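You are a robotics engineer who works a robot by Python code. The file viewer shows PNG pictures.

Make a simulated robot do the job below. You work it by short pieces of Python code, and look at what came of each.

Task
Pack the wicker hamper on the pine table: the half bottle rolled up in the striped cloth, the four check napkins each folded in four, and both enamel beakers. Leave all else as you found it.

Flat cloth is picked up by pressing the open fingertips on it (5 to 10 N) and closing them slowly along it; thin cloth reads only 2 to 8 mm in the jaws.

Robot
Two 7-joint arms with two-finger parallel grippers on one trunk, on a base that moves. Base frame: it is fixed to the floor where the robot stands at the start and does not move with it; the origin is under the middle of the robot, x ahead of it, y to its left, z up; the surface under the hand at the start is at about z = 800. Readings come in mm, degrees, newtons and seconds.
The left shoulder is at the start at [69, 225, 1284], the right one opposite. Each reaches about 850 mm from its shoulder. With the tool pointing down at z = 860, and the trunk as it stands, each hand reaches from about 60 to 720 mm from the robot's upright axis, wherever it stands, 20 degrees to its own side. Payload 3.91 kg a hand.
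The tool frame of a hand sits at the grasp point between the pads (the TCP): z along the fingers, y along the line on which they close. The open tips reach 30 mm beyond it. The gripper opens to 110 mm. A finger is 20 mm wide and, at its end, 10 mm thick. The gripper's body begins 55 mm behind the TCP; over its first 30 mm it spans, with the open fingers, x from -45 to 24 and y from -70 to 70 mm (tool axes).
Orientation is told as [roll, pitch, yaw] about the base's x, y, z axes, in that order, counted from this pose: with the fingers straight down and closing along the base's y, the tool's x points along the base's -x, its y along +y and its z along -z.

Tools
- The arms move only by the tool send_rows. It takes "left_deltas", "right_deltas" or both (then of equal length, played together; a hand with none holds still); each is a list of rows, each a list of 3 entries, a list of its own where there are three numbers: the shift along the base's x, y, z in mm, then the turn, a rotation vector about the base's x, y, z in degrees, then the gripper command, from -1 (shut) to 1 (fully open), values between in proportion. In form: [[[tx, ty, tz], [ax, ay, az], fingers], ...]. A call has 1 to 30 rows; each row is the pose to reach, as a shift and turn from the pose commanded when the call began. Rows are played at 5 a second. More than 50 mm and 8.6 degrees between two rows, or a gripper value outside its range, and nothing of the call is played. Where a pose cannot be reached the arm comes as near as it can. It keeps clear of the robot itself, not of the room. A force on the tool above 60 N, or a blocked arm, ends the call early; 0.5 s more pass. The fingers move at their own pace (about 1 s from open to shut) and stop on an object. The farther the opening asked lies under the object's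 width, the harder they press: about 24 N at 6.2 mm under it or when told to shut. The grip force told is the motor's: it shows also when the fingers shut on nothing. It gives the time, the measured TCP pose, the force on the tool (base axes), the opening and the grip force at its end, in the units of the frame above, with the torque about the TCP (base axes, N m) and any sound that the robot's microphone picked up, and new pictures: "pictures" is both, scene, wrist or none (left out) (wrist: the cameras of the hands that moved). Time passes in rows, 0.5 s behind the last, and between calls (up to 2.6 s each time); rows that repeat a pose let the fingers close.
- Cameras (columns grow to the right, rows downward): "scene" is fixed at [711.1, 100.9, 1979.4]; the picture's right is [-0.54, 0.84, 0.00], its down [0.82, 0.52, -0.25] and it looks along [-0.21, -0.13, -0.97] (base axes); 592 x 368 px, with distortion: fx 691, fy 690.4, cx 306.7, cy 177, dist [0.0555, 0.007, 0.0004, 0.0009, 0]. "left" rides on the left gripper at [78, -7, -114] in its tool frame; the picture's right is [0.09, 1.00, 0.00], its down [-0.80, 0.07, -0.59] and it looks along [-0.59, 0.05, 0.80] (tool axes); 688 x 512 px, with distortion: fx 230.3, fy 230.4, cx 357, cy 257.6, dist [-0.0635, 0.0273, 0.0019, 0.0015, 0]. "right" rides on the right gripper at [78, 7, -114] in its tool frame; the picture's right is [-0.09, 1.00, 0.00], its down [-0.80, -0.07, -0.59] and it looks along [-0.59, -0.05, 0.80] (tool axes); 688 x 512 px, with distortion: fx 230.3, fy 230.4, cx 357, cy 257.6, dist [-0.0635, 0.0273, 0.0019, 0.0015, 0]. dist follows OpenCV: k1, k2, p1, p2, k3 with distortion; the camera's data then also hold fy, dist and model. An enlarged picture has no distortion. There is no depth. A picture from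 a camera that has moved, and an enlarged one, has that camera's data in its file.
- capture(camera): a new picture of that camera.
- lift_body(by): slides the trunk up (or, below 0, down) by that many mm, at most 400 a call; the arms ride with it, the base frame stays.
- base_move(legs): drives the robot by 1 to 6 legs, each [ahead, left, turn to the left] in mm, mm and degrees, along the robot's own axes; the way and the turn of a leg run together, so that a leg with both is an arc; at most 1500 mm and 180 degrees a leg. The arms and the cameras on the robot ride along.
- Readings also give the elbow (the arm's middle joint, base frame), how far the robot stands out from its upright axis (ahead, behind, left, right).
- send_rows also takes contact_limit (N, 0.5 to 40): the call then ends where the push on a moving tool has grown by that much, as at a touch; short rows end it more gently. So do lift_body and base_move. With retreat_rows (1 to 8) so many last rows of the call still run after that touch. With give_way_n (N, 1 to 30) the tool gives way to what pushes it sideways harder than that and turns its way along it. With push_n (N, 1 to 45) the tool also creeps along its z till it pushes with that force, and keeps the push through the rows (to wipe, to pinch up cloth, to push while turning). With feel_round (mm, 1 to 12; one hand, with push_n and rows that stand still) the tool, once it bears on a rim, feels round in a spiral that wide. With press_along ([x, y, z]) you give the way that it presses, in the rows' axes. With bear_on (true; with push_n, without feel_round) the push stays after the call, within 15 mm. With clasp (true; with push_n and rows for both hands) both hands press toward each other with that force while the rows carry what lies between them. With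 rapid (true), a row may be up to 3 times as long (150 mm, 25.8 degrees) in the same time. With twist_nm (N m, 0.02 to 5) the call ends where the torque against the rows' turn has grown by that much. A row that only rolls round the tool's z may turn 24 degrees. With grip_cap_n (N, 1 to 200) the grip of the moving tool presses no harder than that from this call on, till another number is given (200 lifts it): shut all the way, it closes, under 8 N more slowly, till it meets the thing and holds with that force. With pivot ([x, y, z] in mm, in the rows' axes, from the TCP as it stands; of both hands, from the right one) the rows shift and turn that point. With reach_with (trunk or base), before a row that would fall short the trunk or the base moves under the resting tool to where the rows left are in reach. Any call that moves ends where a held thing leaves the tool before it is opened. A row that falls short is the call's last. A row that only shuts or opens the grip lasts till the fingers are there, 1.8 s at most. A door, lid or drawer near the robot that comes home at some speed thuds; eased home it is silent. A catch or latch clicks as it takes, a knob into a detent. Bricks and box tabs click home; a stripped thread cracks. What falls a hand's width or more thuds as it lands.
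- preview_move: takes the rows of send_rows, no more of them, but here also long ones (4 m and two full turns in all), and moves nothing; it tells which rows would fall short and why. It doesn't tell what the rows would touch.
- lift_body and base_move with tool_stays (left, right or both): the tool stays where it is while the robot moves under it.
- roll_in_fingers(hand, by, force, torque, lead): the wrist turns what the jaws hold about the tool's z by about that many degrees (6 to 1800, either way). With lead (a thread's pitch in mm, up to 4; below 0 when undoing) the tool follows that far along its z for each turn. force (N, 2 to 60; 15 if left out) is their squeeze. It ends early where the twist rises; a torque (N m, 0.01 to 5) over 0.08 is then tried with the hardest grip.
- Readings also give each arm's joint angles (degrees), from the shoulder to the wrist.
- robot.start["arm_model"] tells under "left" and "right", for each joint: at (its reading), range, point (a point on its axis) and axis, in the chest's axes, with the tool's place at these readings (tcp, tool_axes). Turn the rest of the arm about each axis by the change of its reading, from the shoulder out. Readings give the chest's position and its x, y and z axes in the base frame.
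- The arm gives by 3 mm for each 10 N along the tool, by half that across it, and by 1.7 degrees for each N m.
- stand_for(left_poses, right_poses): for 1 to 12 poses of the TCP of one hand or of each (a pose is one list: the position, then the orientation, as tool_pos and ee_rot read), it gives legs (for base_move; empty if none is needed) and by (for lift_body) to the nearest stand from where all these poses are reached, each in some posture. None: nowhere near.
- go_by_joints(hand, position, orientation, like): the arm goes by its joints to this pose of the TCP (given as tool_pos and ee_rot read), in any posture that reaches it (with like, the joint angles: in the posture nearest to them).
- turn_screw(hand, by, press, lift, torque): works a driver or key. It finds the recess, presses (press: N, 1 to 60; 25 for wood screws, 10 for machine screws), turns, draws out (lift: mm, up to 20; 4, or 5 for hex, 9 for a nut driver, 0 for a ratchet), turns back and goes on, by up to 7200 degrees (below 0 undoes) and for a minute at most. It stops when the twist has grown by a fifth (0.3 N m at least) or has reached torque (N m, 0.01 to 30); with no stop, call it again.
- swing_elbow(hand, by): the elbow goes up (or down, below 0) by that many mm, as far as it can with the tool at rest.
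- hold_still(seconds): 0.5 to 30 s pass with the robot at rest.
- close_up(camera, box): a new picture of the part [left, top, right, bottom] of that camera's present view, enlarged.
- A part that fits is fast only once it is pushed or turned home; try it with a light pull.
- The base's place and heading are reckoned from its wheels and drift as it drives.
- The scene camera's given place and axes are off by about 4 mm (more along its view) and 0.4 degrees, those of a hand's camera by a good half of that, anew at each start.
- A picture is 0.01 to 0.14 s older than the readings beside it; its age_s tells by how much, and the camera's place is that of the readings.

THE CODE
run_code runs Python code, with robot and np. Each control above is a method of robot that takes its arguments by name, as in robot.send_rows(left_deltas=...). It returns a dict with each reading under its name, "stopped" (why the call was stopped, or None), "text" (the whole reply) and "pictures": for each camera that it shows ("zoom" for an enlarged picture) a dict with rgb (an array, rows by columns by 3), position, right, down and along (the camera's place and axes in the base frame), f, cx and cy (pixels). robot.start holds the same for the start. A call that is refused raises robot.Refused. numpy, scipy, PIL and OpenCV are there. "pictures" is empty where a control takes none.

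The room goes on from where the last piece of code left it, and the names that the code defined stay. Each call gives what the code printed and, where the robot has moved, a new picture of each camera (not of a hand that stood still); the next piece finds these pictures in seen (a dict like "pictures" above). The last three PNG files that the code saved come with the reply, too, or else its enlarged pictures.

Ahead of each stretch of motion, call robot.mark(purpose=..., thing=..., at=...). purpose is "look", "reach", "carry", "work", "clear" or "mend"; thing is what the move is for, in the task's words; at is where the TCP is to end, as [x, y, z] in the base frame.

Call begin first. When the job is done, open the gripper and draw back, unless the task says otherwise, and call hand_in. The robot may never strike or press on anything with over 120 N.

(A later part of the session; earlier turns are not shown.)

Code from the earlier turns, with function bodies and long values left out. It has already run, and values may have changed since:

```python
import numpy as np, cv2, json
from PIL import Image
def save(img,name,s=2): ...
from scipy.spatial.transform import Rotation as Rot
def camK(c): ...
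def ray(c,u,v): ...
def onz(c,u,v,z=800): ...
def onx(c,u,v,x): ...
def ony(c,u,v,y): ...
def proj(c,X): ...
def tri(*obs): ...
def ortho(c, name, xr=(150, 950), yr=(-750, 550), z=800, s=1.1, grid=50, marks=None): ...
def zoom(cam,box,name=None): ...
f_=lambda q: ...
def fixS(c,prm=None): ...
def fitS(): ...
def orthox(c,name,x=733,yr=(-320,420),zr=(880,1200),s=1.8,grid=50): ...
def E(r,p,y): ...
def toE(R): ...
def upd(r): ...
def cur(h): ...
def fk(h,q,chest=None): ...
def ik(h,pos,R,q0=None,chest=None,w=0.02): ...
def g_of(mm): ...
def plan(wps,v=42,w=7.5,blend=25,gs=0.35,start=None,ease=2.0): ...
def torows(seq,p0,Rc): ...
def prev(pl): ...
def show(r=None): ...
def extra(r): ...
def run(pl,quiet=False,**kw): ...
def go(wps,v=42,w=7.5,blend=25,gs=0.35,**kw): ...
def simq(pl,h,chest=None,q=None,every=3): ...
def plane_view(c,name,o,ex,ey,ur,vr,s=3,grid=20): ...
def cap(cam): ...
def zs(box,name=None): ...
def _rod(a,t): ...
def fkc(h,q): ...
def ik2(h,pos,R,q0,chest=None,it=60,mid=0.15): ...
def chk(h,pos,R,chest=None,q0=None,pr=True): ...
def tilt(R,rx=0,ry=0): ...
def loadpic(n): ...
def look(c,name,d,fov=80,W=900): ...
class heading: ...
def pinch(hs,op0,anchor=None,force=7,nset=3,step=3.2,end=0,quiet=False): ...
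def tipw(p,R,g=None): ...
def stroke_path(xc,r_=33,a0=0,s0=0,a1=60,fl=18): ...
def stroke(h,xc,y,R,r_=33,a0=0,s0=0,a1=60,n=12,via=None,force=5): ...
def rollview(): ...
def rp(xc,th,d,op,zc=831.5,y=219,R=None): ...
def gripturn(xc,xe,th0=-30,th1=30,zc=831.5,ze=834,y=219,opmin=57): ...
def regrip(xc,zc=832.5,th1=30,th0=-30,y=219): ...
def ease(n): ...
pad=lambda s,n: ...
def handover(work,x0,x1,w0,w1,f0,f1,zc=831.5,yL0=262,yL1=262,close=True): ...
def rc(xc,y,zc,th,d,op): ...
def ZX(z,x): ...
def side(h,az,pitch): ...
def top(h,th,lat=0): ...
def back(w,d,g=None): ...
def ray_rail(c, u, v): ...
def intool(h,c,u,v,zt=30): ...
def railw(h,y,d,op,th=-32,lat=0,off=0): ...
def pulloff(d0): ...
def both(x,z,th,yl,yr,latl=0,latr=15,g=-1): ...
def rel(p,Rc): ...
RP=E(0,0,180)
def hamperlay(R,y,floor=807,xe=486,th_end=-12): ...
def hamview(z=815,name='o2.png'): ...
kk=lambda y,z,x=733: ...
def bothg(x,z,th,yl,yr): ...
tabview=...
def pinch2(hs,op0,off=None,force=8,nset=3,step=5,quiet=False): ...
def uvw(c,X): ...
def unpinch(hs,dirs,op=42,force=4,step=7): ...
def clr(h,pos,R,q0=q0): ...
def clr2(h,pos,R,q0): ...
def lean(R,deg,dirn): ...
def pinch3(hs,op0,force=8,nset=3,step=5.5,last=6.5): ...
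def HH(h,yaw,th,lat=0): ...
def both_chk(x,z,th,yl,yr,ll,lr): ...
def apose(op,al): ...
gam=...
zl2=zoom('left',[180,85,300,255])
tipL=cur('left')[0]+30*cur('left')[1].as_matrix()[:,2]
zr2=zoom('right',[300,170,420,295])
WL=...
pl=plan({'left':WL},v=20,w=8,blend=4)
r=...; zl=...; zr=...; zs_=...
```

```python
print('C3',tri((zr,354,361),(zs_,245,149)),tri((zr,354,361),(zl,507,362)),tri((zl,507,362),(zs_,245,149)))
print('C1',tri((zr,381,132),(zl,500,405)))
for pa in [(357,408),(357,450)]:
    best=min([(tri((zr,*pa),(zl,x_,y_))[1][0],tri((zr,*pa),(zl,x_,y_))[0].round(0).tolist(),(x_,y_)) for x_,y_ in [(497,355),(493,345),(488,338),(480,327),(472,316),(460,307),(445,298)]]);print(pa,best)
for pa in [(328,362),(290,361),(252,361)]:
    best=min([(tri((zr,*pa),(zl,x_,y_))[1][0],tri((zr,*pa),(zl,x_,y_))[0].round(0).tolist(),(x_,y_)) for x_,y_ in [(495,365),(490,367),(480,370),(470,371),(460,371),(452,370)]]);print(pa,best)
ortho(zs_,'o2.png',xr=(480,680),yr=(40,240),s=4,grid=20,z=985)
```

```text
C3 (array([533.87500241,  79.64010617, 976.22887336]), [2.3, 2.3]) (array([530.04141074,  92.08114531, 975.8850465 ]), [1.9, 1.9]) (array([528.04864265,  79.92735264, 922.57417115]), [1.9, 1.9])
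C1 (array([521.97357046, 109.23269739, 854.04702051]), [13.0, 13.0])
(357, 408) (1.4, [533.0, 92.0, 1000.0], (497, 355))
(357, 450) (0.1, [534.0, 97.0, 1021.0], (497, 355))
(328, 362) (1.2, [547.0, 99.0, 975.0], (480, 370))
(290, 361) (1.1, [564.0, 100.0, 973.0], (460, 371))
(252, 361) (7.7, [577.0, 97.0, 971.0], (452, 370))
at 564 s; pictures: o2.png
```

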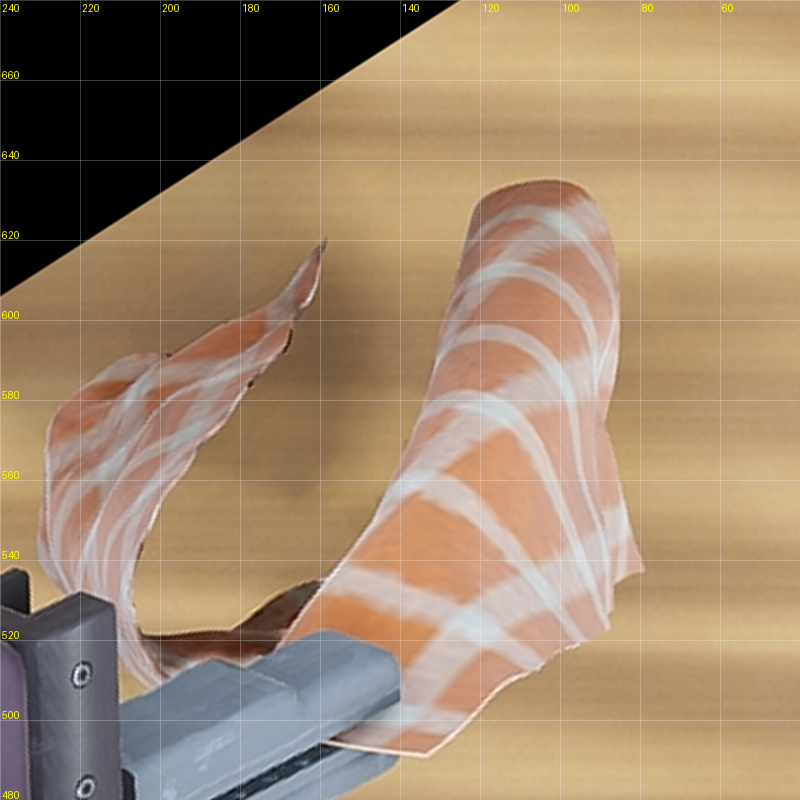

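```python
RRa=Rot.from_euler('z',-75,degrees=True)*HH('right',90,0,68);dR=RRa.as_matrix()[:,2];print(dR)
tg=np.array([555,85,987.])
robot.mark(purpose='reach',thing='orange check napkin, second corner',at=(tg-30*dR).tolist())
pl=plan({'right':[tipw([492,20,1008],Rot.from_euler('z',-50,degrees=True)*HH('right',90,0,63),g_of(38)),tipw(tg-58*dR,RRa,g_of(38)),tipw(tg,RRa,g_of(38))]},v=24,w=8,blend=8)
r=prev(pl);q=simq(pl,'right')
if 'every row' in r['text']:
    r=run(pl)
    zr=zoom('right',[260,140,450,300]);gam(zr,'o1.png');zs([320,200,450,320],'o2.png')
```

```text
[ 0.89559083  0.23997284 -0.37460659]
every row is in reach
0 [ 528. -104.  989.] [  94.   63. -121.   98.  -20.   32.   57.] 0.0 0.0 elbow [ 286. -449. 1293.]
3 [ 502.  -54. 1004.] [  88.   68. -119.  117.   -6.    2.   71.] 0.0 0.0 elbow [ 263. -465. 1280.]
6 [ 475.   -4. 1019.] [  79.   61. -118.  129.   12.  -35.   75.] 0.0 0.0 elbow [ 291. -441. 1254.]
9 [ 475.   49. 1020.] [  80.   30. -129.  121.   51.  -72.   66.] 0.0 0.0 elbow [ 378. -313. 1234.]
12 [ 519.   75. 1002.] [  72.   26. -119.  108.   43.  -73.   70.] 0.0 0.0 elbow [ 375. -290. 1198.]
13 [528.  78. 998.] [  70.   26. -116.  107.   41.  -72.   70.] 0.0 0.0 elbow [ 372. -291. 1190.]
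  >> right joints allow a turn about the tool's z of: [190.0, -290.0]
  >> stops so far: 1
L [546.0, 160.9, 1242.2] [-17.9, 38.4, 78.7] F [-1.4, 0.9, -0.5] op 1.8 gf 24.0 q [131, 41, -123, 93, -35, 46, -117]
R [528.4, 77.7, 997.7] [0.2, -67.9, 15.1] F [0.3, 3.5, -1.7] op 38.1 gf 0.1 q [65, 26, -112, 106, 48, -70, 60]
t 568.3 chest [5.1, 1.4, 1294.4] base [1.1, -0.4, 7.8]
at 569 s; pictures: scene, right, o1.png, o2.png
```

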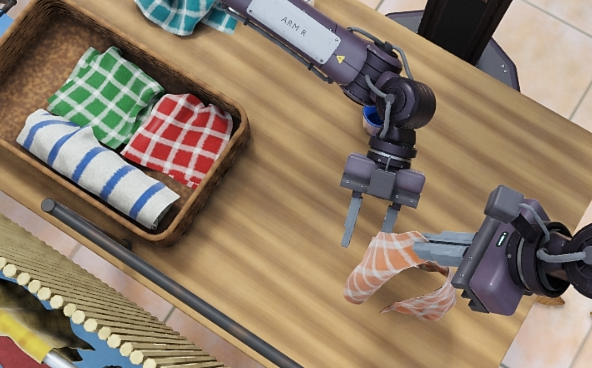

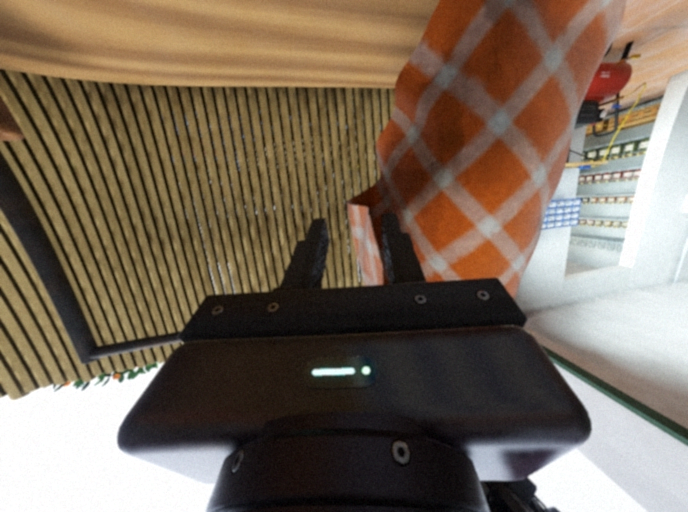

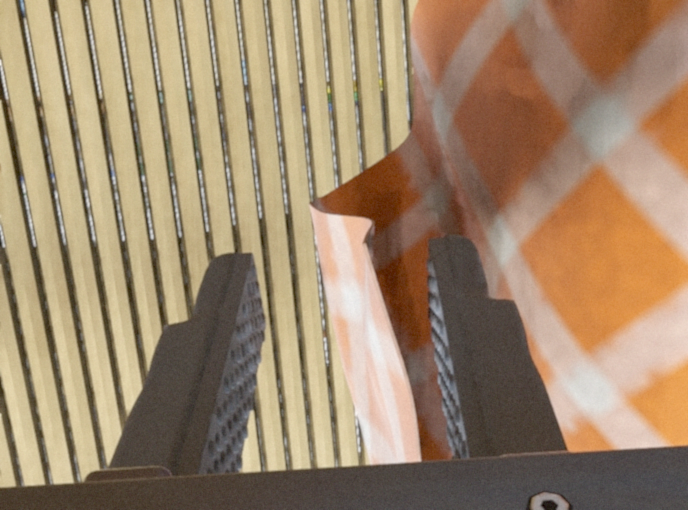

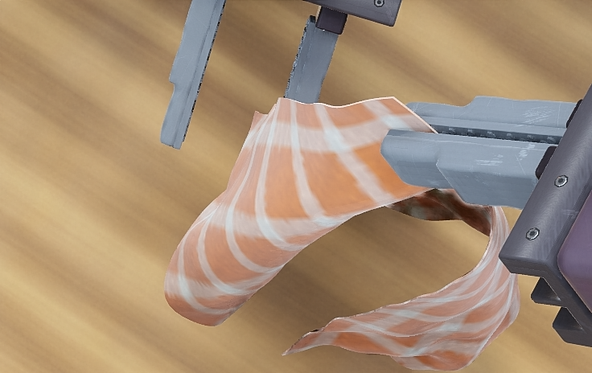

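```python
p0,Rc=cur('right')
r=run({'right':[(p0,Rc,g_of(20)),(p0,Rc,-1),(p0,Rc,-1)]})
robot.mark(purpose='carry',thing='orange check napkin, hang open over the folding place',at=[600,-60,1155])
WR=[tipw([545,25,1030],Rot.from_euler('z',-45,degrees=True)*HH('right',90,0,52),-1),tipw([575,-40,1090],HH('right',78,-18,20),-1),tipw([608,-60,1126],HH('right',90,-16,0),-1)]
WL=[tipw([562,150,1200],HH('left',-270,-14,44),-1),tipw([585,152,1160],HH('left',-270,-13,48),-1),tipw([608,150,1134],HH('left',-270,-12,50),-1)]
pl=plan({'left':WL,'right':WR},v=18,w=7,blend=12)
r=prev(pl)
if 'every row' in r['text']:
    r=run(pl)
    robot.capture(camera='scene')
    zr=zoom('right',[300,110,450,290],'o1.png');zl=zoom('left',[260,110,450,300],'o2.png')
    s=zs([220,170,460,340],'o3.png')
```

```text
>> left_mean force: [-1.4, 1.0, -0.48]
  >> right_mean force: [0.02, 3.64, -1.79]
  >> right joints allow a turn about the tool's z of: [190.0, -290.0]
  >> stops so far: 1
L [546.1, 161.1, 1242.2] [-17.9, 38.4, 78.7] F [-1.5, 0.9, -0.5] op 1.8 gf 24.1 q [131, 41, -123, 93, -35, 46, -117]
R [528.5, 77.0, 998.3] [0.1, -67.7, 15.2] F [0.1, 3.8, -1.8] op 1.8 gf 23.9 q [64, 27, -112, 107, 48, -70, 60]
t 571.1 chest [5.2, 1.5, 1294.4] base [1.1, -0.4, 7.8]
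every row is in reach
  >> left joints allow a turn about the tool's z of: [70.0, -330.0]
  >> right joints allow a turn about the tool's z of: [100.0, -250.0]
  >> stops so far: 1
L [604.3, 173.2, 1153.0] [-17.9, 48.6, 76.3] F [-0.4, -0.6, -0.8] op 1.8 gf 23.6 q [112, 37, -123, 76, -21, 52, -121]
R [600.2, -59.3, 1154.3] [-16.1, -0.2, 90.0] F [0.2, 0.6, -1.5] op 1.8 gf 24.2 q [112, 28, -101, 85, -84, 5, 64]
t 575.4 chest [6.3, 1.4, 1294.1] base [1.0, -0.5, 7.8]
at 576 s; pictures: scene, right, left, o1.png, o2.png, o3.png
```

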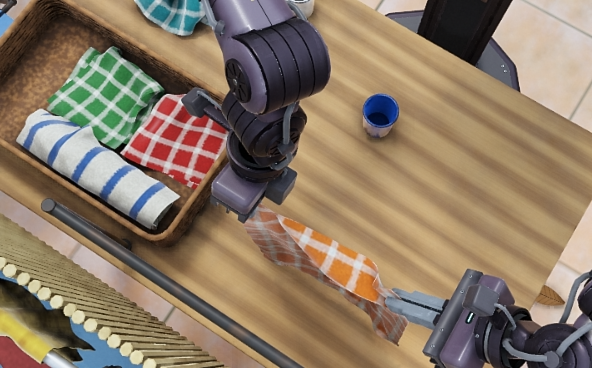

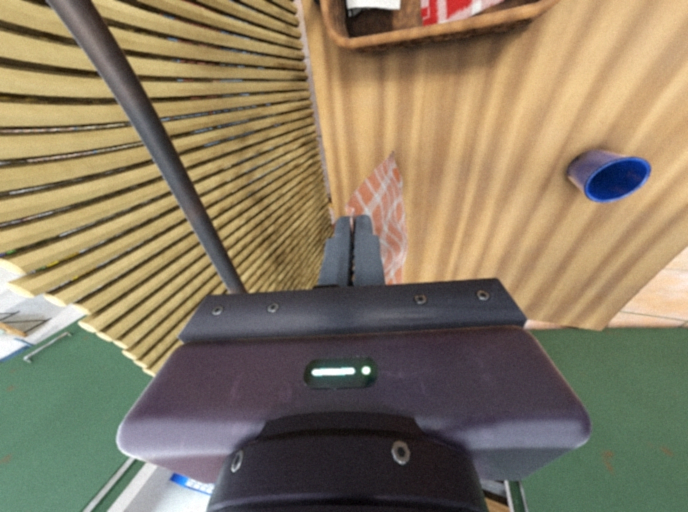

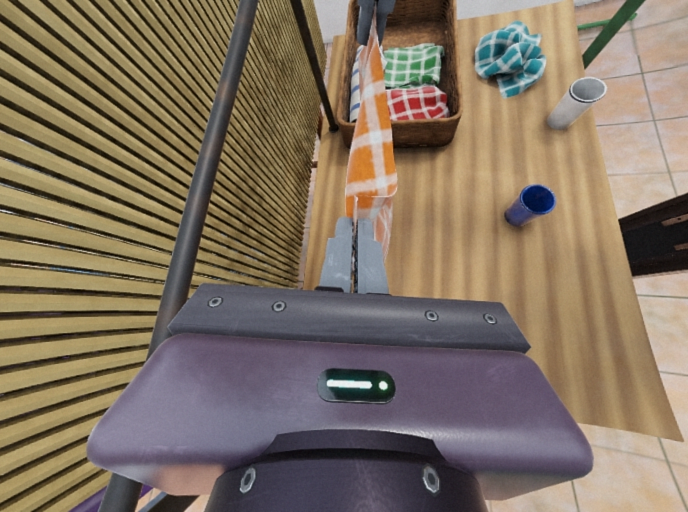

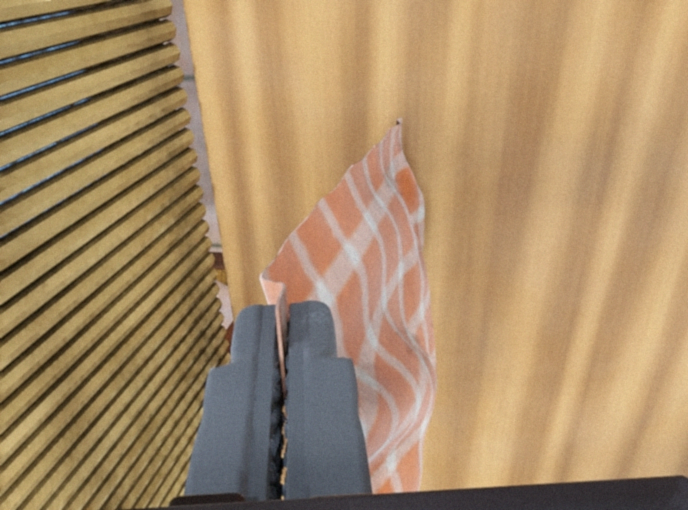

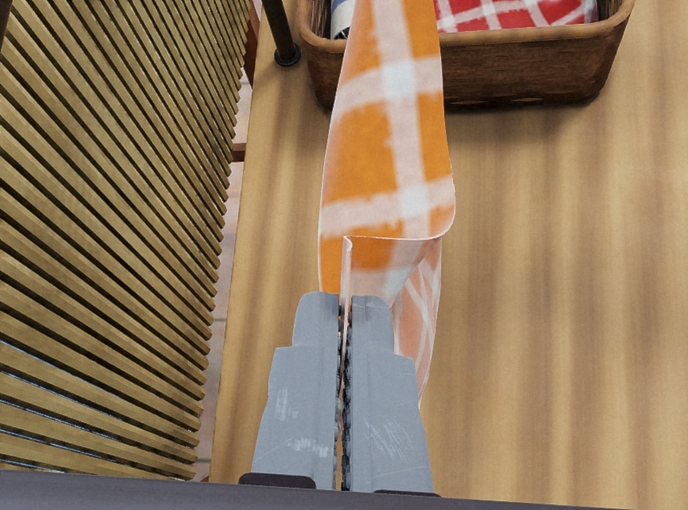

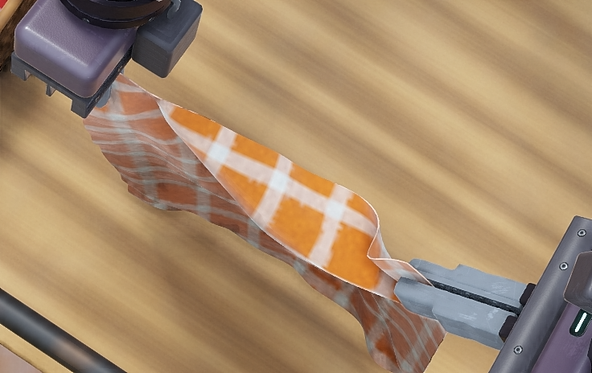

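```python
robot.mark(purpose='work',thing='orange check napkin, first fold',at=[552,-64,865])
yl,yr=159,-64
P_=[(606,1108,-15),(580,1083,-13),(498,1003,-8),(412,918,-4),(472,894,-2),(552,836,0)]
WL=[tipw([x,yl,z+8],HH('left',-270,th,52),-1) for x,z,th in P_];WR=[tipw([x,yr,z],HH('right',90,th,0),-1) for x,z,th in P_]
pl=plan({'left':WL,'right':WR},v=19,blend=10)
r=prev(pl);q=simq(pl,'left',every=5)
if 'every row' in r['text']:
    r=run(pl)
    tabview()
    zoom('right',[230,140,500,300],'o1.png');zoom('left',[200,60,520,300],'o3.png')
```

```text
every row is in reach
0 [ 603.  177. 1146.] [ 111.   37. -123.   76.  -20.   52. -122.] 0.0 0.0 elbow [ 254.  433. 1371.]
5 [ 546.  183. 1079.] [ 107.   45. -126.   88.  -17.   45. -126.] 0.0 0.0 elbow [ 228.  464. 1348.]
10 [ 481.  183. 1015.] [ 104.   51. -130.   98.  -16.   39. -129.] 0.0 0.0 elbow [ 207.  483. 1327.]
15 [418. 183. 950.] [  98.   54. -135.  103.  -13.   34. -133.] 0.0 0.0 elbow [ 194.  494. 1304.]
20 [487. 183. 909.] [  88.   41. -130.   82.   -9.   43. -129.] 0.0 0.0 elbow [ 249.  451. 1272.]
25 [552. 183. 862.] [  77.   26. -127.   53.   -7.   55. -127.] 0.0 0.0 elbow [ 288.  389. 1218.]
  >> left joints allow a turn about the tool's z of: [70.0, -360.0]
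  >> right joints allow a turn about the tool's z of: [120.0, -250.0]
  >> stops so far: 1
L [552.3, 180.7, 862.4] [-0.8, 51.9, 89.3] F [0.7, -0.5, -1.9] op 1.8 gf 24.1 q [75, 28, -121, 54, -16, 53, -135]
R [551.9, -63.9, 865.7] [-0.4, 0.1, 90.2] F [1.5, 0.4, -0.8] op 1.8 gf 23.9 q [90, 20, -124, 75, -57, 8, 65]
t 583.0 chest [6.3, 1.4, 1293.8] base [1.0, -0.4, 7.8]
at 583 s; pictures: scene, right, left, o2.png, o1.png, o3.png
```

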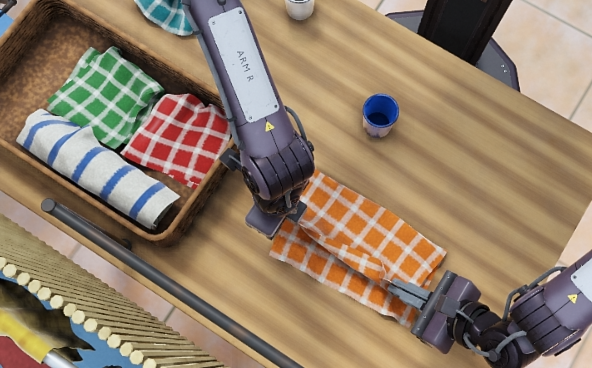

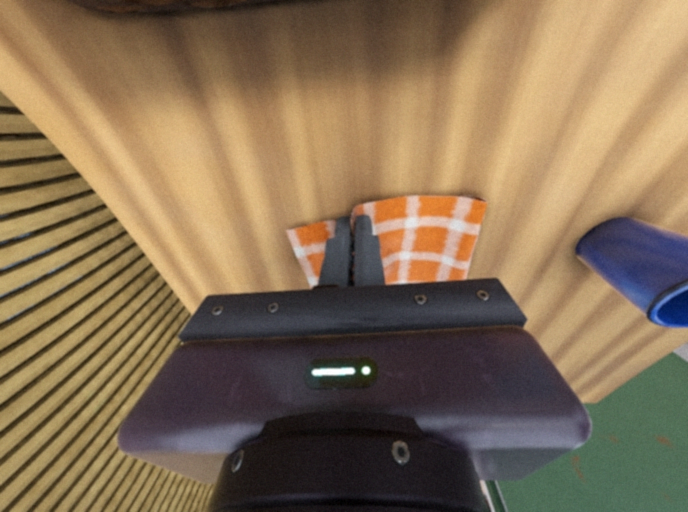

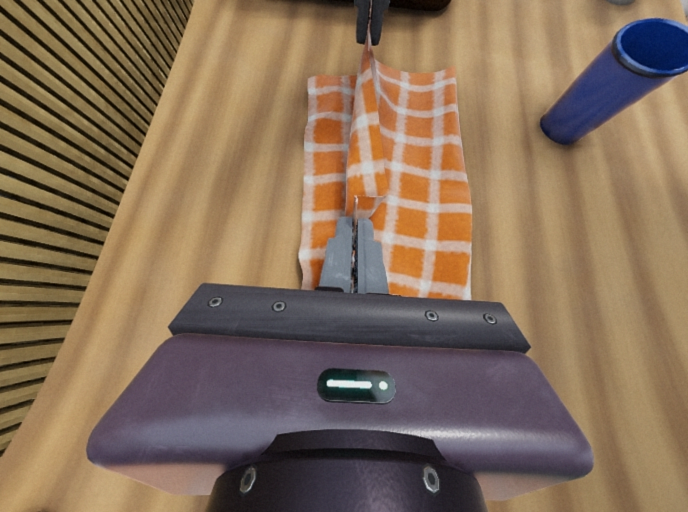

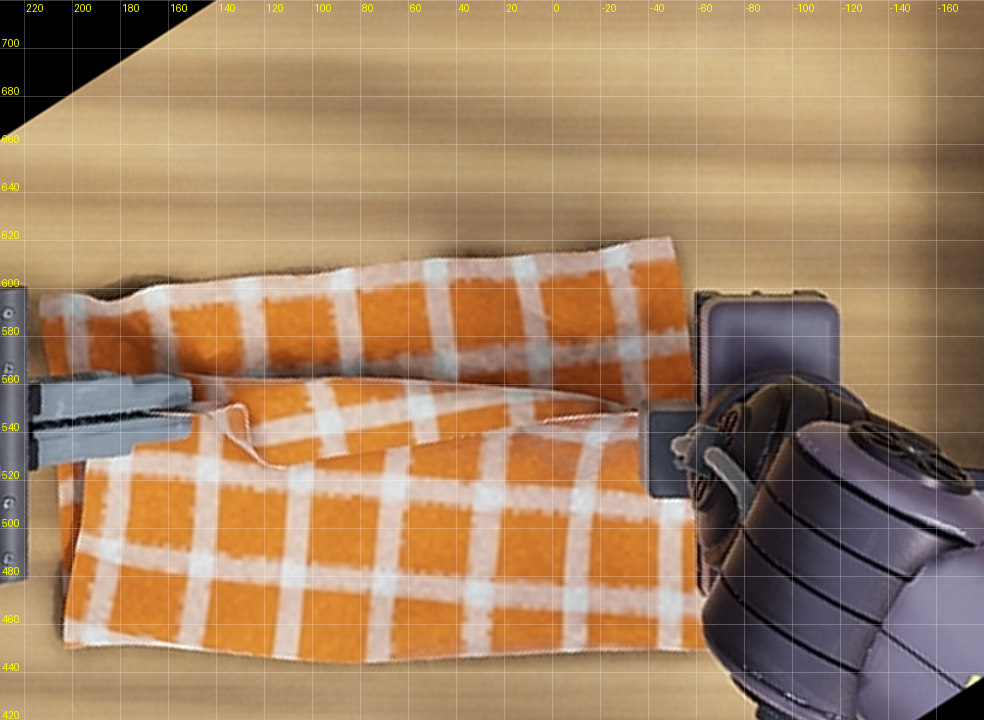

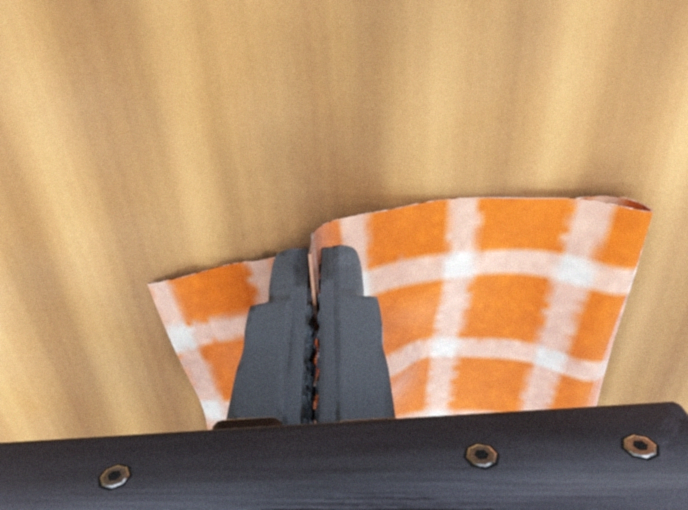

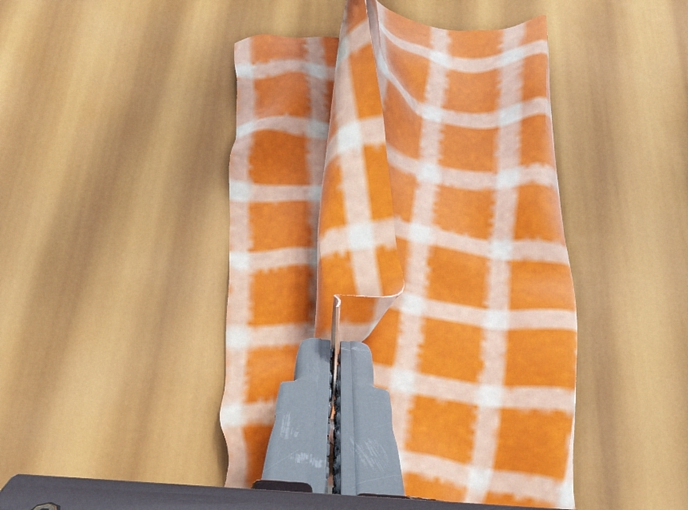

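```python
def RZ(a): return Rot.from_euler('z',a,degrees=True)
PL=[(490,170,900,-3),(418,176,925,-4),(430,178,880,-3),(495,181,840,0),(576,185,820,0),(578,185,812,0)]
PR=[(500,-53,885,-3),(440,-47,900,-4),(455,-44,868,-3),(518,-40,832,0),(598,-35,812,0),(600,-35,804,0)]
WL=[tipw([x,y,z],RZ(4)*HH('left',-270,th,52),-1) for x,y,z,th in PL];WR=[tipw([x,y,z],RZ(4)*HH('right',90,th,0),-1) for x,y,z,th in PR]
pl=plan({'left':WL,'right':WR},v=18,blend=6)
r=prev(pl)
if 'every row' in r['text']:
    r=run(pl)
    tabview()
    zoom('right',[230,140,550,300],'o1.png');zoom('left',[200,60,560,300],'o3.png')
```

```text
every row is in reach
  >> left joints allow a turn about the tool's z of: [90.0, -330.0]
  >> right joints allow a turn about the tool's z of: [290.0, -240.0]
  >> stops so far: 1
L [577.0, 208.9, 831.9] [-0.2, 52.1, 93.9] F [-2.3, -0.6, 1.7] op 1.8 gf 24.1 q [68, 22, -120, 36, -14, 60, -134]
R [600.4, -34.8, 834.8] [0.1, -0.2, 94.1] F [-1.7, -0.4, 1.8] op 1.8 gf 24.1 q [82, 6, -125, 48, -56, 17, 53]
t 588.4 chest [5.5, 1.5, 1294.9] base [1.0, -0.5, 7.8]
at 588 s; pictures: scene, right, left, o2.png, o1.png, o3.png
```

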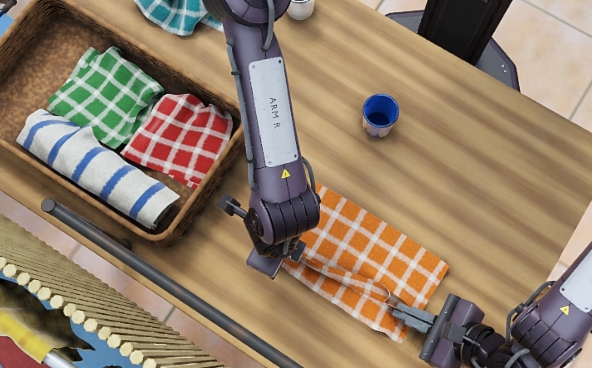

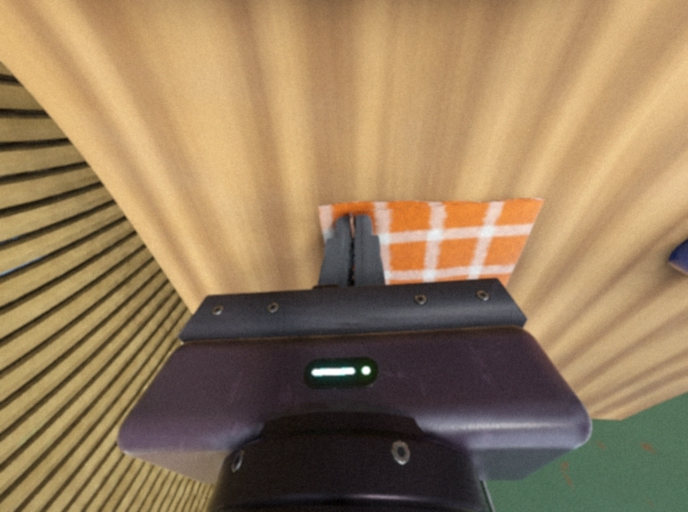

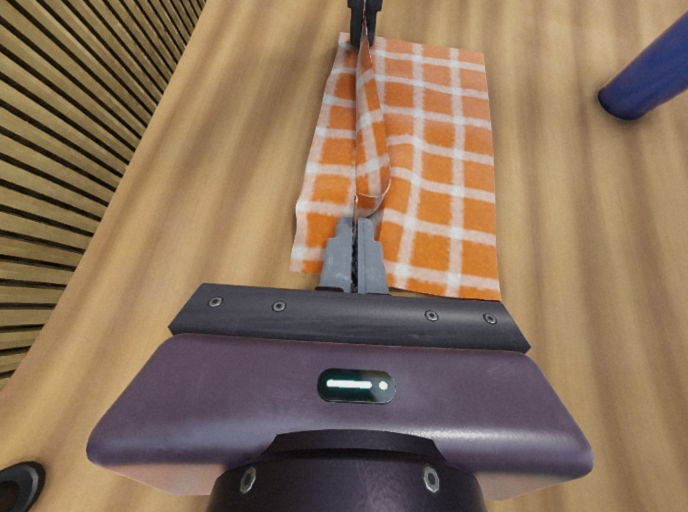

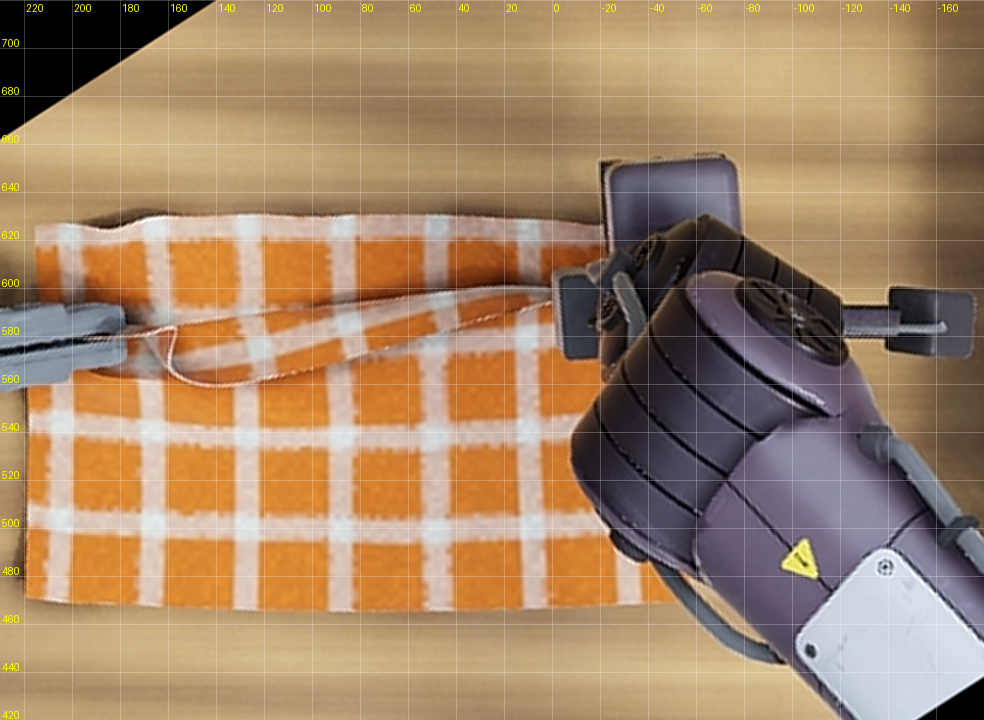

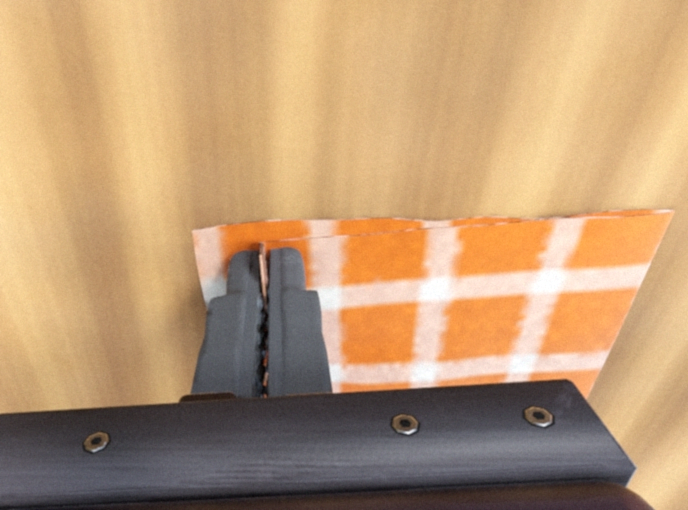

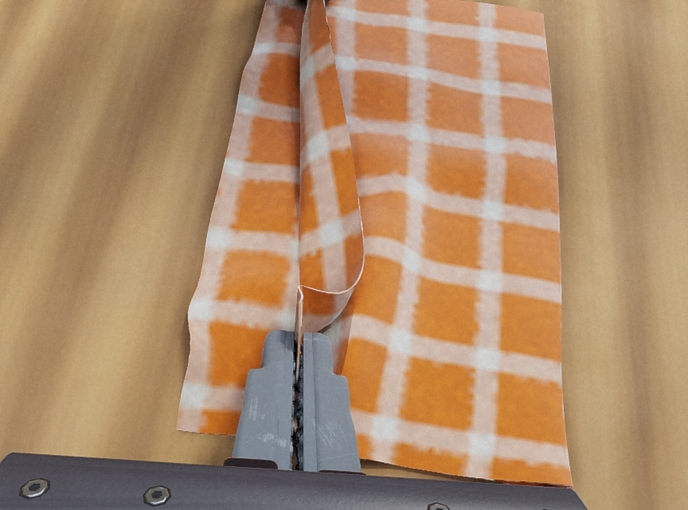

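```python
robot.mark(purpose='clear',thing='orange check napkin',at=[590,-60,935])
RL_=lambda th,lat=52:RZ(4)*HH('left',-270,th,lat);RR_=lambda th:RZ(4)*HH('right',90,th,0)
WL=[tipw([586,187,814],RL_(6),-1),tipw([592,187,815],RL_(6),g_of(16)),tipw([632,188,819],RL_(4),g_of(22)),tipw([636,196,850],RL_(0),g_of(24)),tipw([590,240,910],RL_(-8,45),g_of(40))]
WR=[tipw([602,-35,806],RR_(4),-1),tipw([607,-35,807],RR_(4),g_of(16)),tipw([632,-35,812],RR_(0),g_of(22)),tipw([630,-36,845],RR_(-6),g_of(24)),tipw([590,-65,910],tilt(E(0,0,115),0,-8),g_of(40))]
pl=plan({'left':WL,'right':WR},v=15,blend=5,gs=0.15)
r=prev(pl)
if 'every row' in r['text']:
    r=run(pl)
    tabview()
    zoom('left',[230,100,560,300],'o3.png')
```

```text
left hand would fall short: row 4, 5, 6, 7, 8, 9 (row 4: the arm is stretched; short by 10.0 mm and 0.0 degrees; another posture of the arm reaches the last pose; with reach_with the robot looks for a place from which the rows are in reach)
at 588 s; pictures: scene
```

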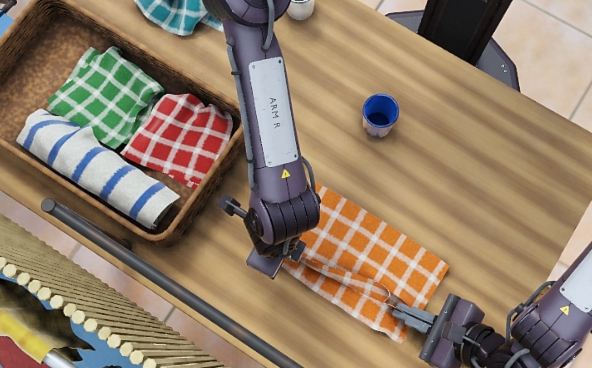

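```python
WL=[tipw([584,187,814],RL_(0),-1),tipw([590,187,815],RZ(4)*RL_(-2),g_of(16)),tipw([628,186,820],RZ(12)*RL_(-7),g_of(22)),tipw([630,196,850],RZ(12)*RL_(-9),g_of(24)),tipw([585,240,910],RZ(8)*RL_(-10,45),g_of(40))]
pl=plan({'left':WL,'right':WR},v=15,blend=5,gs=0.15)
r=prev(pl)
if 'every row' in r['text']:
    r=run(pl)
    tabview()
    zoom('left',[230,100,560,300],'o3.png')
```

```text
every row is in reach
  >> left joints allow a turn about the tool's z of: [60.0, -360.0]
  >> right joints allow a turn about the tool's z of: [140.0, -220.0]
  >> stops so far: 1
L [577.1, 260.1, 929.3] [-13.5, 44.0, 92.8] F [0.3, -0.9, -1.0] op 40.3 gf 0.1 q [86, 44, -118, 72, -21, 35, -134]
R [585.1, -65.2, 938.9] [-7.1, 3.4, 114.6] F [0.0, -0.7, -1.8] op 39.8 gf 0.1 q [100, 22, -125, 81, -57, 6, 44]
t 591.8 chest [6.2, 1.9, 1293.4] base [1.0, -0.4, 7.8]
at 592 s; pictures: scene, right, left, o2.png, o3.png
```

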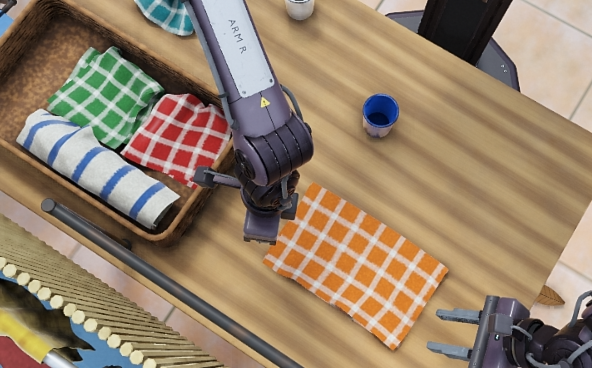

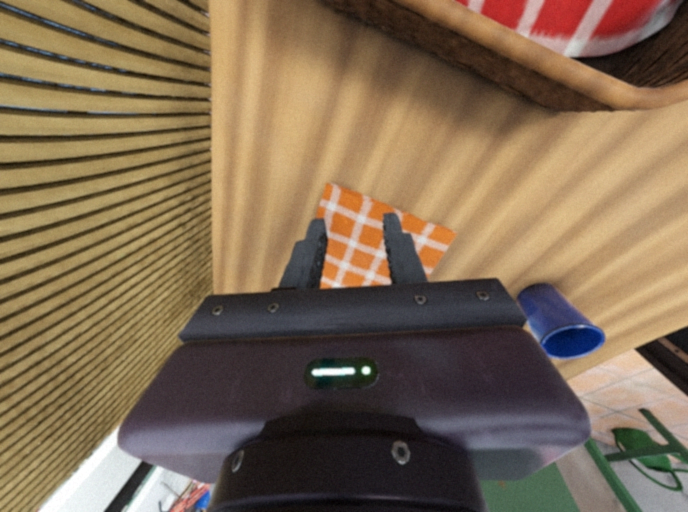

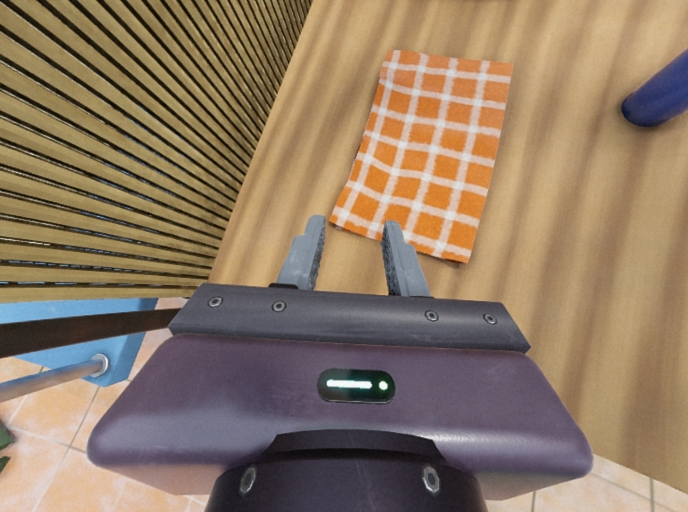

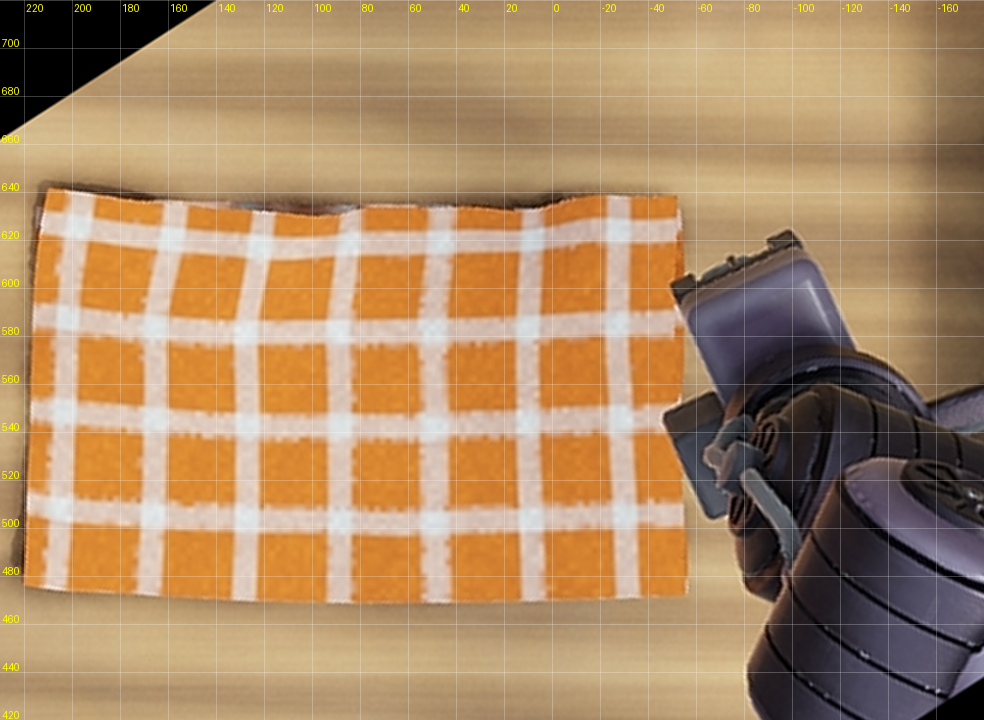

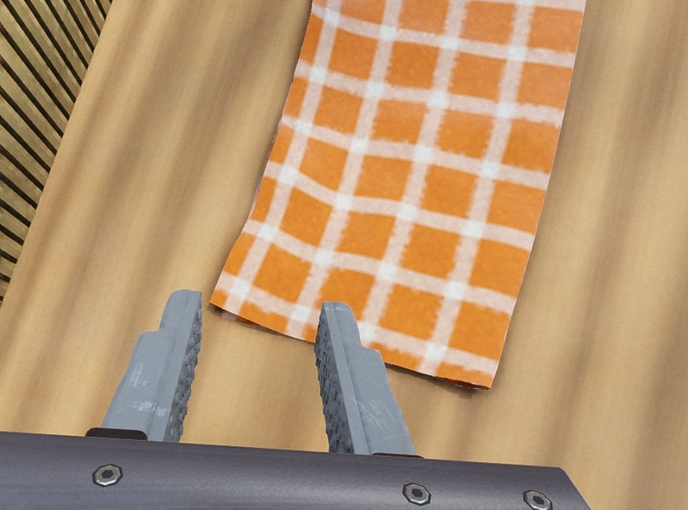

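```python
for th0,dz in ((7.8,8),(7.8,-60),(0,8),(0,-60),(0,-120)):
    with heading(th0,dz):
        print('heading',th0,'dz',dz)
        for tl,tr in ((-14,3),(-20,-3)):
            l=tipw([492,81,801],tilt(E(0,0,0),0,tl));r_=tipw([606,81,801],tilt(RP,0,tr))
            ql,ep,er,mg,el=ik2('left',l[0],l[1],[85,20,-115,80,-55,0,140]);qr,ep2,er2,mg2,el2=ik2('right',r_[0],r_[1],[81,-5,-126,39,-59,20,-30])
            P=fk('left',ql,None)[0];P2=fk('right',qr,None)[0]
            seg=lambda P:np.array([P[i]+(P[i+1]-P[i])*t for i in (3,4) for t in np.linspace(0,1,12)])
            dmin=np.min(np.linalg.norm(seg(P)[:,None]-seg(P2)[None],axis=2))
            print(' ',tl,tr,'L',ql.round(0),round(ep),round(mg),'R',qr.round(0),round(ep2),round(mg2),'forearms',round(dmin))
```

```text
heading 7.8 dz 8
  -14 3 L [ 60.  16. -88.  77. -66. -36. 134.] 0 18 R [  69.  -22. -146.    5.  -55.   47.  -28.] 17 1 forearms 84
  -20 -3 L [ 55.  20. -85.  83. -60. -45. 130.] 0 24 R [  73.  -21. -146.   15.  -51.   37.  -23.] 3 1 forearms 100
heading 7.8 dz -60
  -14 3 L [ 73.  17. -94.  86. -72. -27. 147.] 0 12 R [  82.  -20. -146.   20.  -57.   48.  -24.] 4 1 forearms 73
  -20 -3 L [ 67.  20. -89.  91. -71. -38. 145.] 0 13 R [  82.  -14. -121.   26.  -68.   19.  -36.] 0 9 forearms 110
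heading 0 dz 8
  -14 3 L [ 59.  27. -86.  86. -66. -38. 139.] 0 18 R [  70.  -22. -146.    7.  -52.   47.  -24.] 73 1 forearms 133
  -20 -3 L [ 53.  30. -83.  90. -61. -47. 134.] 0 23 R [  70.  -22. -146.    9.  -52.   39.  -25.] 84 1 forearms 147
heading 0 dz -60
  -14 3 L [ 72.  28. -93.  94. -73. -29. 152.] 0 11 R [  77.  -22. -146.    9.  -59.   51.  -28.] 78 1 forearms 127
  -20 -3 L [ 66.  31. -88.  98. -73. -40. 151.] 0 11 R [  81.  -22. -146.   17.  -55.   43.  -23.] 71 1 forearms 129
heading 0 dz -120
  -14 3 L [ 85.  29. -98. 100. -76. -19. 160.] 0 8 R [  86.  -22. -146.   15.  -61.   56.  -27.] 68 1 forearms 119
  -20 -3 L [ 81.  31. -95. 104. -77. -29. 161.] 0 7 R [  94.  -22. -146.   32.  -51.   46.  -15.] 37 1 forearms 105
at 592 s; pictures: none, as the robot has not moved
```

```python
robot.mark(purpose='work',thing='orange check napkin, turn the strip for the second fold',at=[520,5,832])
WL=[([555,270,960],HH('left',-225,-8,36),g_of(50)),([535,272,965],HH('left',-180,-6,28),g_of(58)),([520,268,960],HH('left',-135,-3,20),g_of(64)),([515,262,950],HH('left',-90,0,14),g_of(70))]
WR=[([575,-25,935],tilt(E(0,0,135),0,-5),g_of(60)),([562,25,915],tilt(E(0,0,158),0,-2),g_of(80)),([550,72,885],E(0,0,177),g_of(100)),([548,81,835],RP,g_of(100))]
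pl=plan({'left':WL,'right':WR},v=34,w=8.3,blend=8)
r=prev(pl)
if 'every row' in r['text']:
    r=run(pl,quiet=True)
    p0=cur('right')[0];p1=np.array([520,5,p0[2]])
    seq=[(p0,RP,g_of(100))]*3+[(p0+(p1-p0)*s,E(0,0,180-90*s),g_of(100)) for s in ease(17)]
    r=run({'right':seq},push_n=6)
    ortho(zs([200,110,440,368]),'o2.png',xr=(340,700),yr=(-180,200),s=2.4,grid=20,z=803)
```

```text
every row is in reach
  >> left joints allow a turn about the tool's z of: [220.0, -140.0]
  >> right joints allow a turn about the tool's z of: [290.0, -170.0]
  >> stops so far: 1
  >> right joints allow a turn about the tool's z of: [130.0, -260.0]
  >> stops so far: 1
L [514.5, 262.3, 949.9] [0.0, -14.0, -90.0] F [1.5, 0.7, -0.5] op 69.3 gf 0.0 q [83, 40, -95, 78, -72, 8, 30]
R [520.9, 5.7, 831.0] [-0.1, -0.1, 90.4] F [1.8, 0.1, 5.6] op 98.6 gf 0.1 q [72, 14, -100, 65, -69, -10, 58]
t 601.6 chest [5.4, 1.8, 1295.0] base [1.0, -0.4, 7.8]
at 602 s; pictures: scene, right, left, o2.png
```

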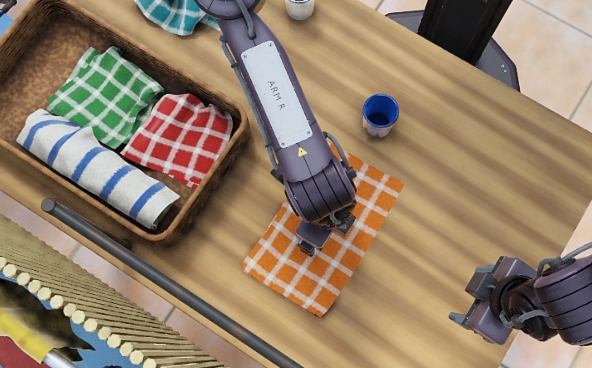

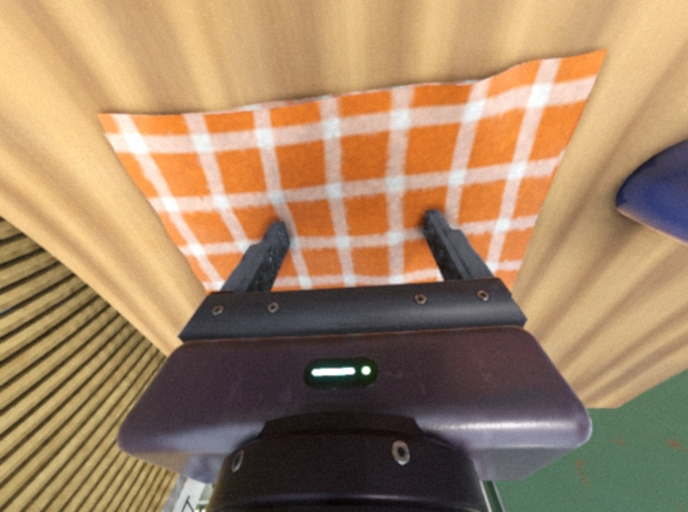

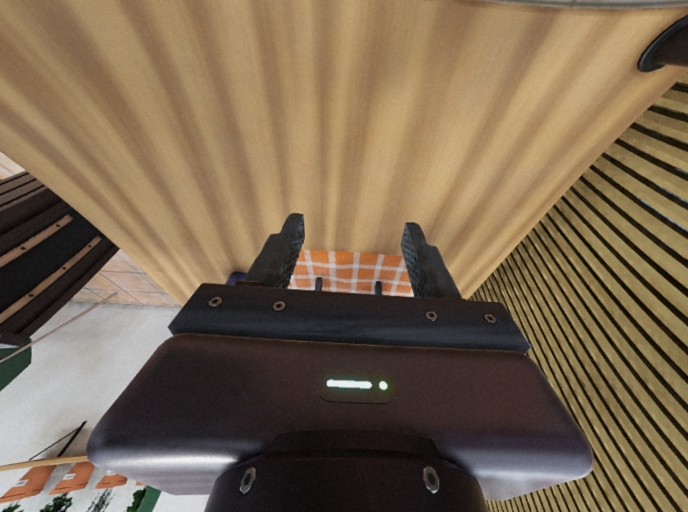

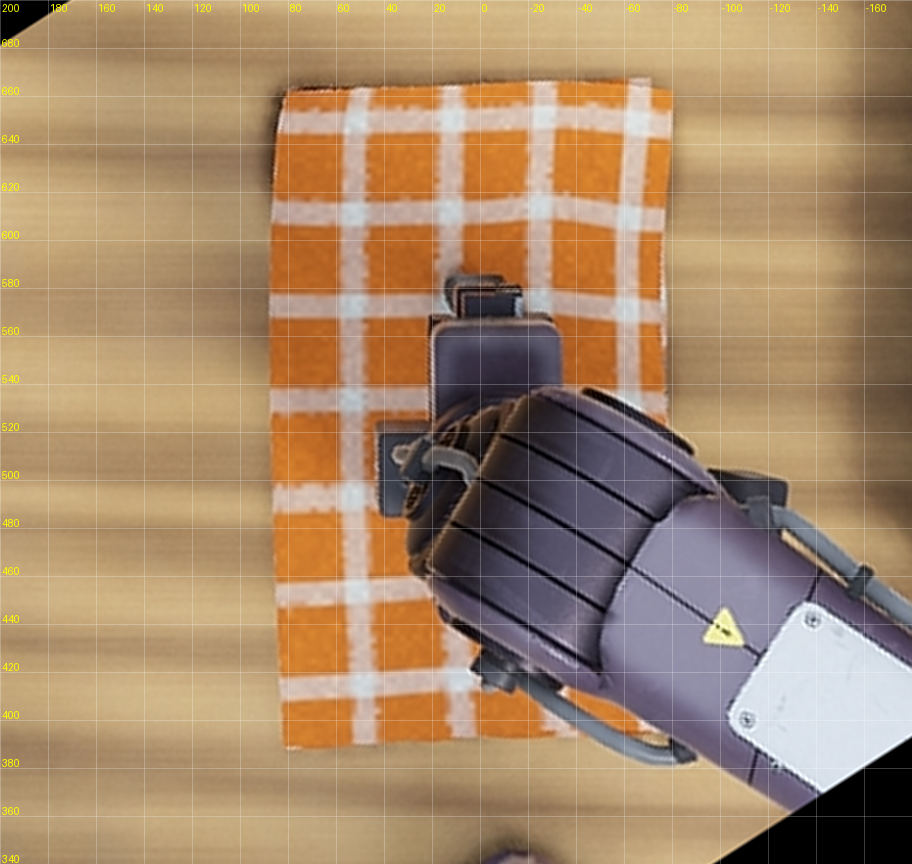

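```python
robot.mark(purpose='reach',thing='orange check napkin, both ends of the middle line',at=[523,-52,832])
p0=cur('right')[0]
r=go({'right':[(p0+[0,-2,38],E(0,0,94),g_of(70))]},v=25,quiet=True)
r=upd(robot.base_move(legs=[[0,0,-7.8]]));extra(r);print(r['stopped']);show()
RLx=HH('left',-90,0,14);RRx=HH('right',90,0,3)
pl=plan({'left':[tipw([523,72,850],RLx,g_of(70)),tipw([523,60,807],RLx,g_of(70))],'right':[tipw([523,-55,830],RRx,g_of(70)),tipw([523,-52,805],RRx,g_of(70))]},v=28,blend=8)
r=prev(pl)
if 'every row' in r['text']:
    r=run(pl)
    cr=cap('right');cl=cap('left')
    a_=ortho(cr,None,xr=(370,680),yr=(-110,20),s=2.6,grid=20,z=802)
    b_=ortho(cl,None,xr=(370,680),yr=(0,130),s=2.6,grid=20,z=802)
    Image.fromarray(np.hstack([b_,a_])).save('o3.png')
```

```text
>> right joints allow a turn about the tool's z of: [120.0, -250.0]
  >> stops so far: 1
  >> stops so far: 1
None
L [545.0, 189.1, 950.2] [0.0, -13.9, -97.7] F [0.1, 1.3, -1.6] op 69.3 gf 0.0 q [83, 40, -95, 78, -72, 9, 30]
R [515.0, -68.8, 865.9] [0.1, 0.0, 86.0] F [0.8, 0.2, 0.0] op 69.7 gf 0.0 q [75, 16, -98, 70, -73, -9, 57]
t 604.5 chest [4.4, -0.9, 1295.2] base [3.7, 0.6, -0.1]
every row is in reach
  >> left joints allow a turn about the tool's z of: [250.0, -190.0]
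  >> right joints allow a turn about the tool's z of: [210.0, -250.0]
  >> stops so far: 1
L [523.1, 67.7, 836.3] [-0.2, -14.2, -89.9] F [0.8, 1.7, 1.8] op 69.3 gf 0.1 q [69, 24, -95, 70, -60, -3, 43]
R [522.8, -52.3, 835.1] [0.0, -2.9, 90.1] F [1.4, -0.6, -0.2] op 69.7 gf 0.0 q [72, 13, -100, 63, -68, -8, 49]
t 607.1 chest [4.4, -1.0, 1295.2] base [3.9, 0.6, -0.1]
at 607 s; pictures: scene, right, left, o3.png
```

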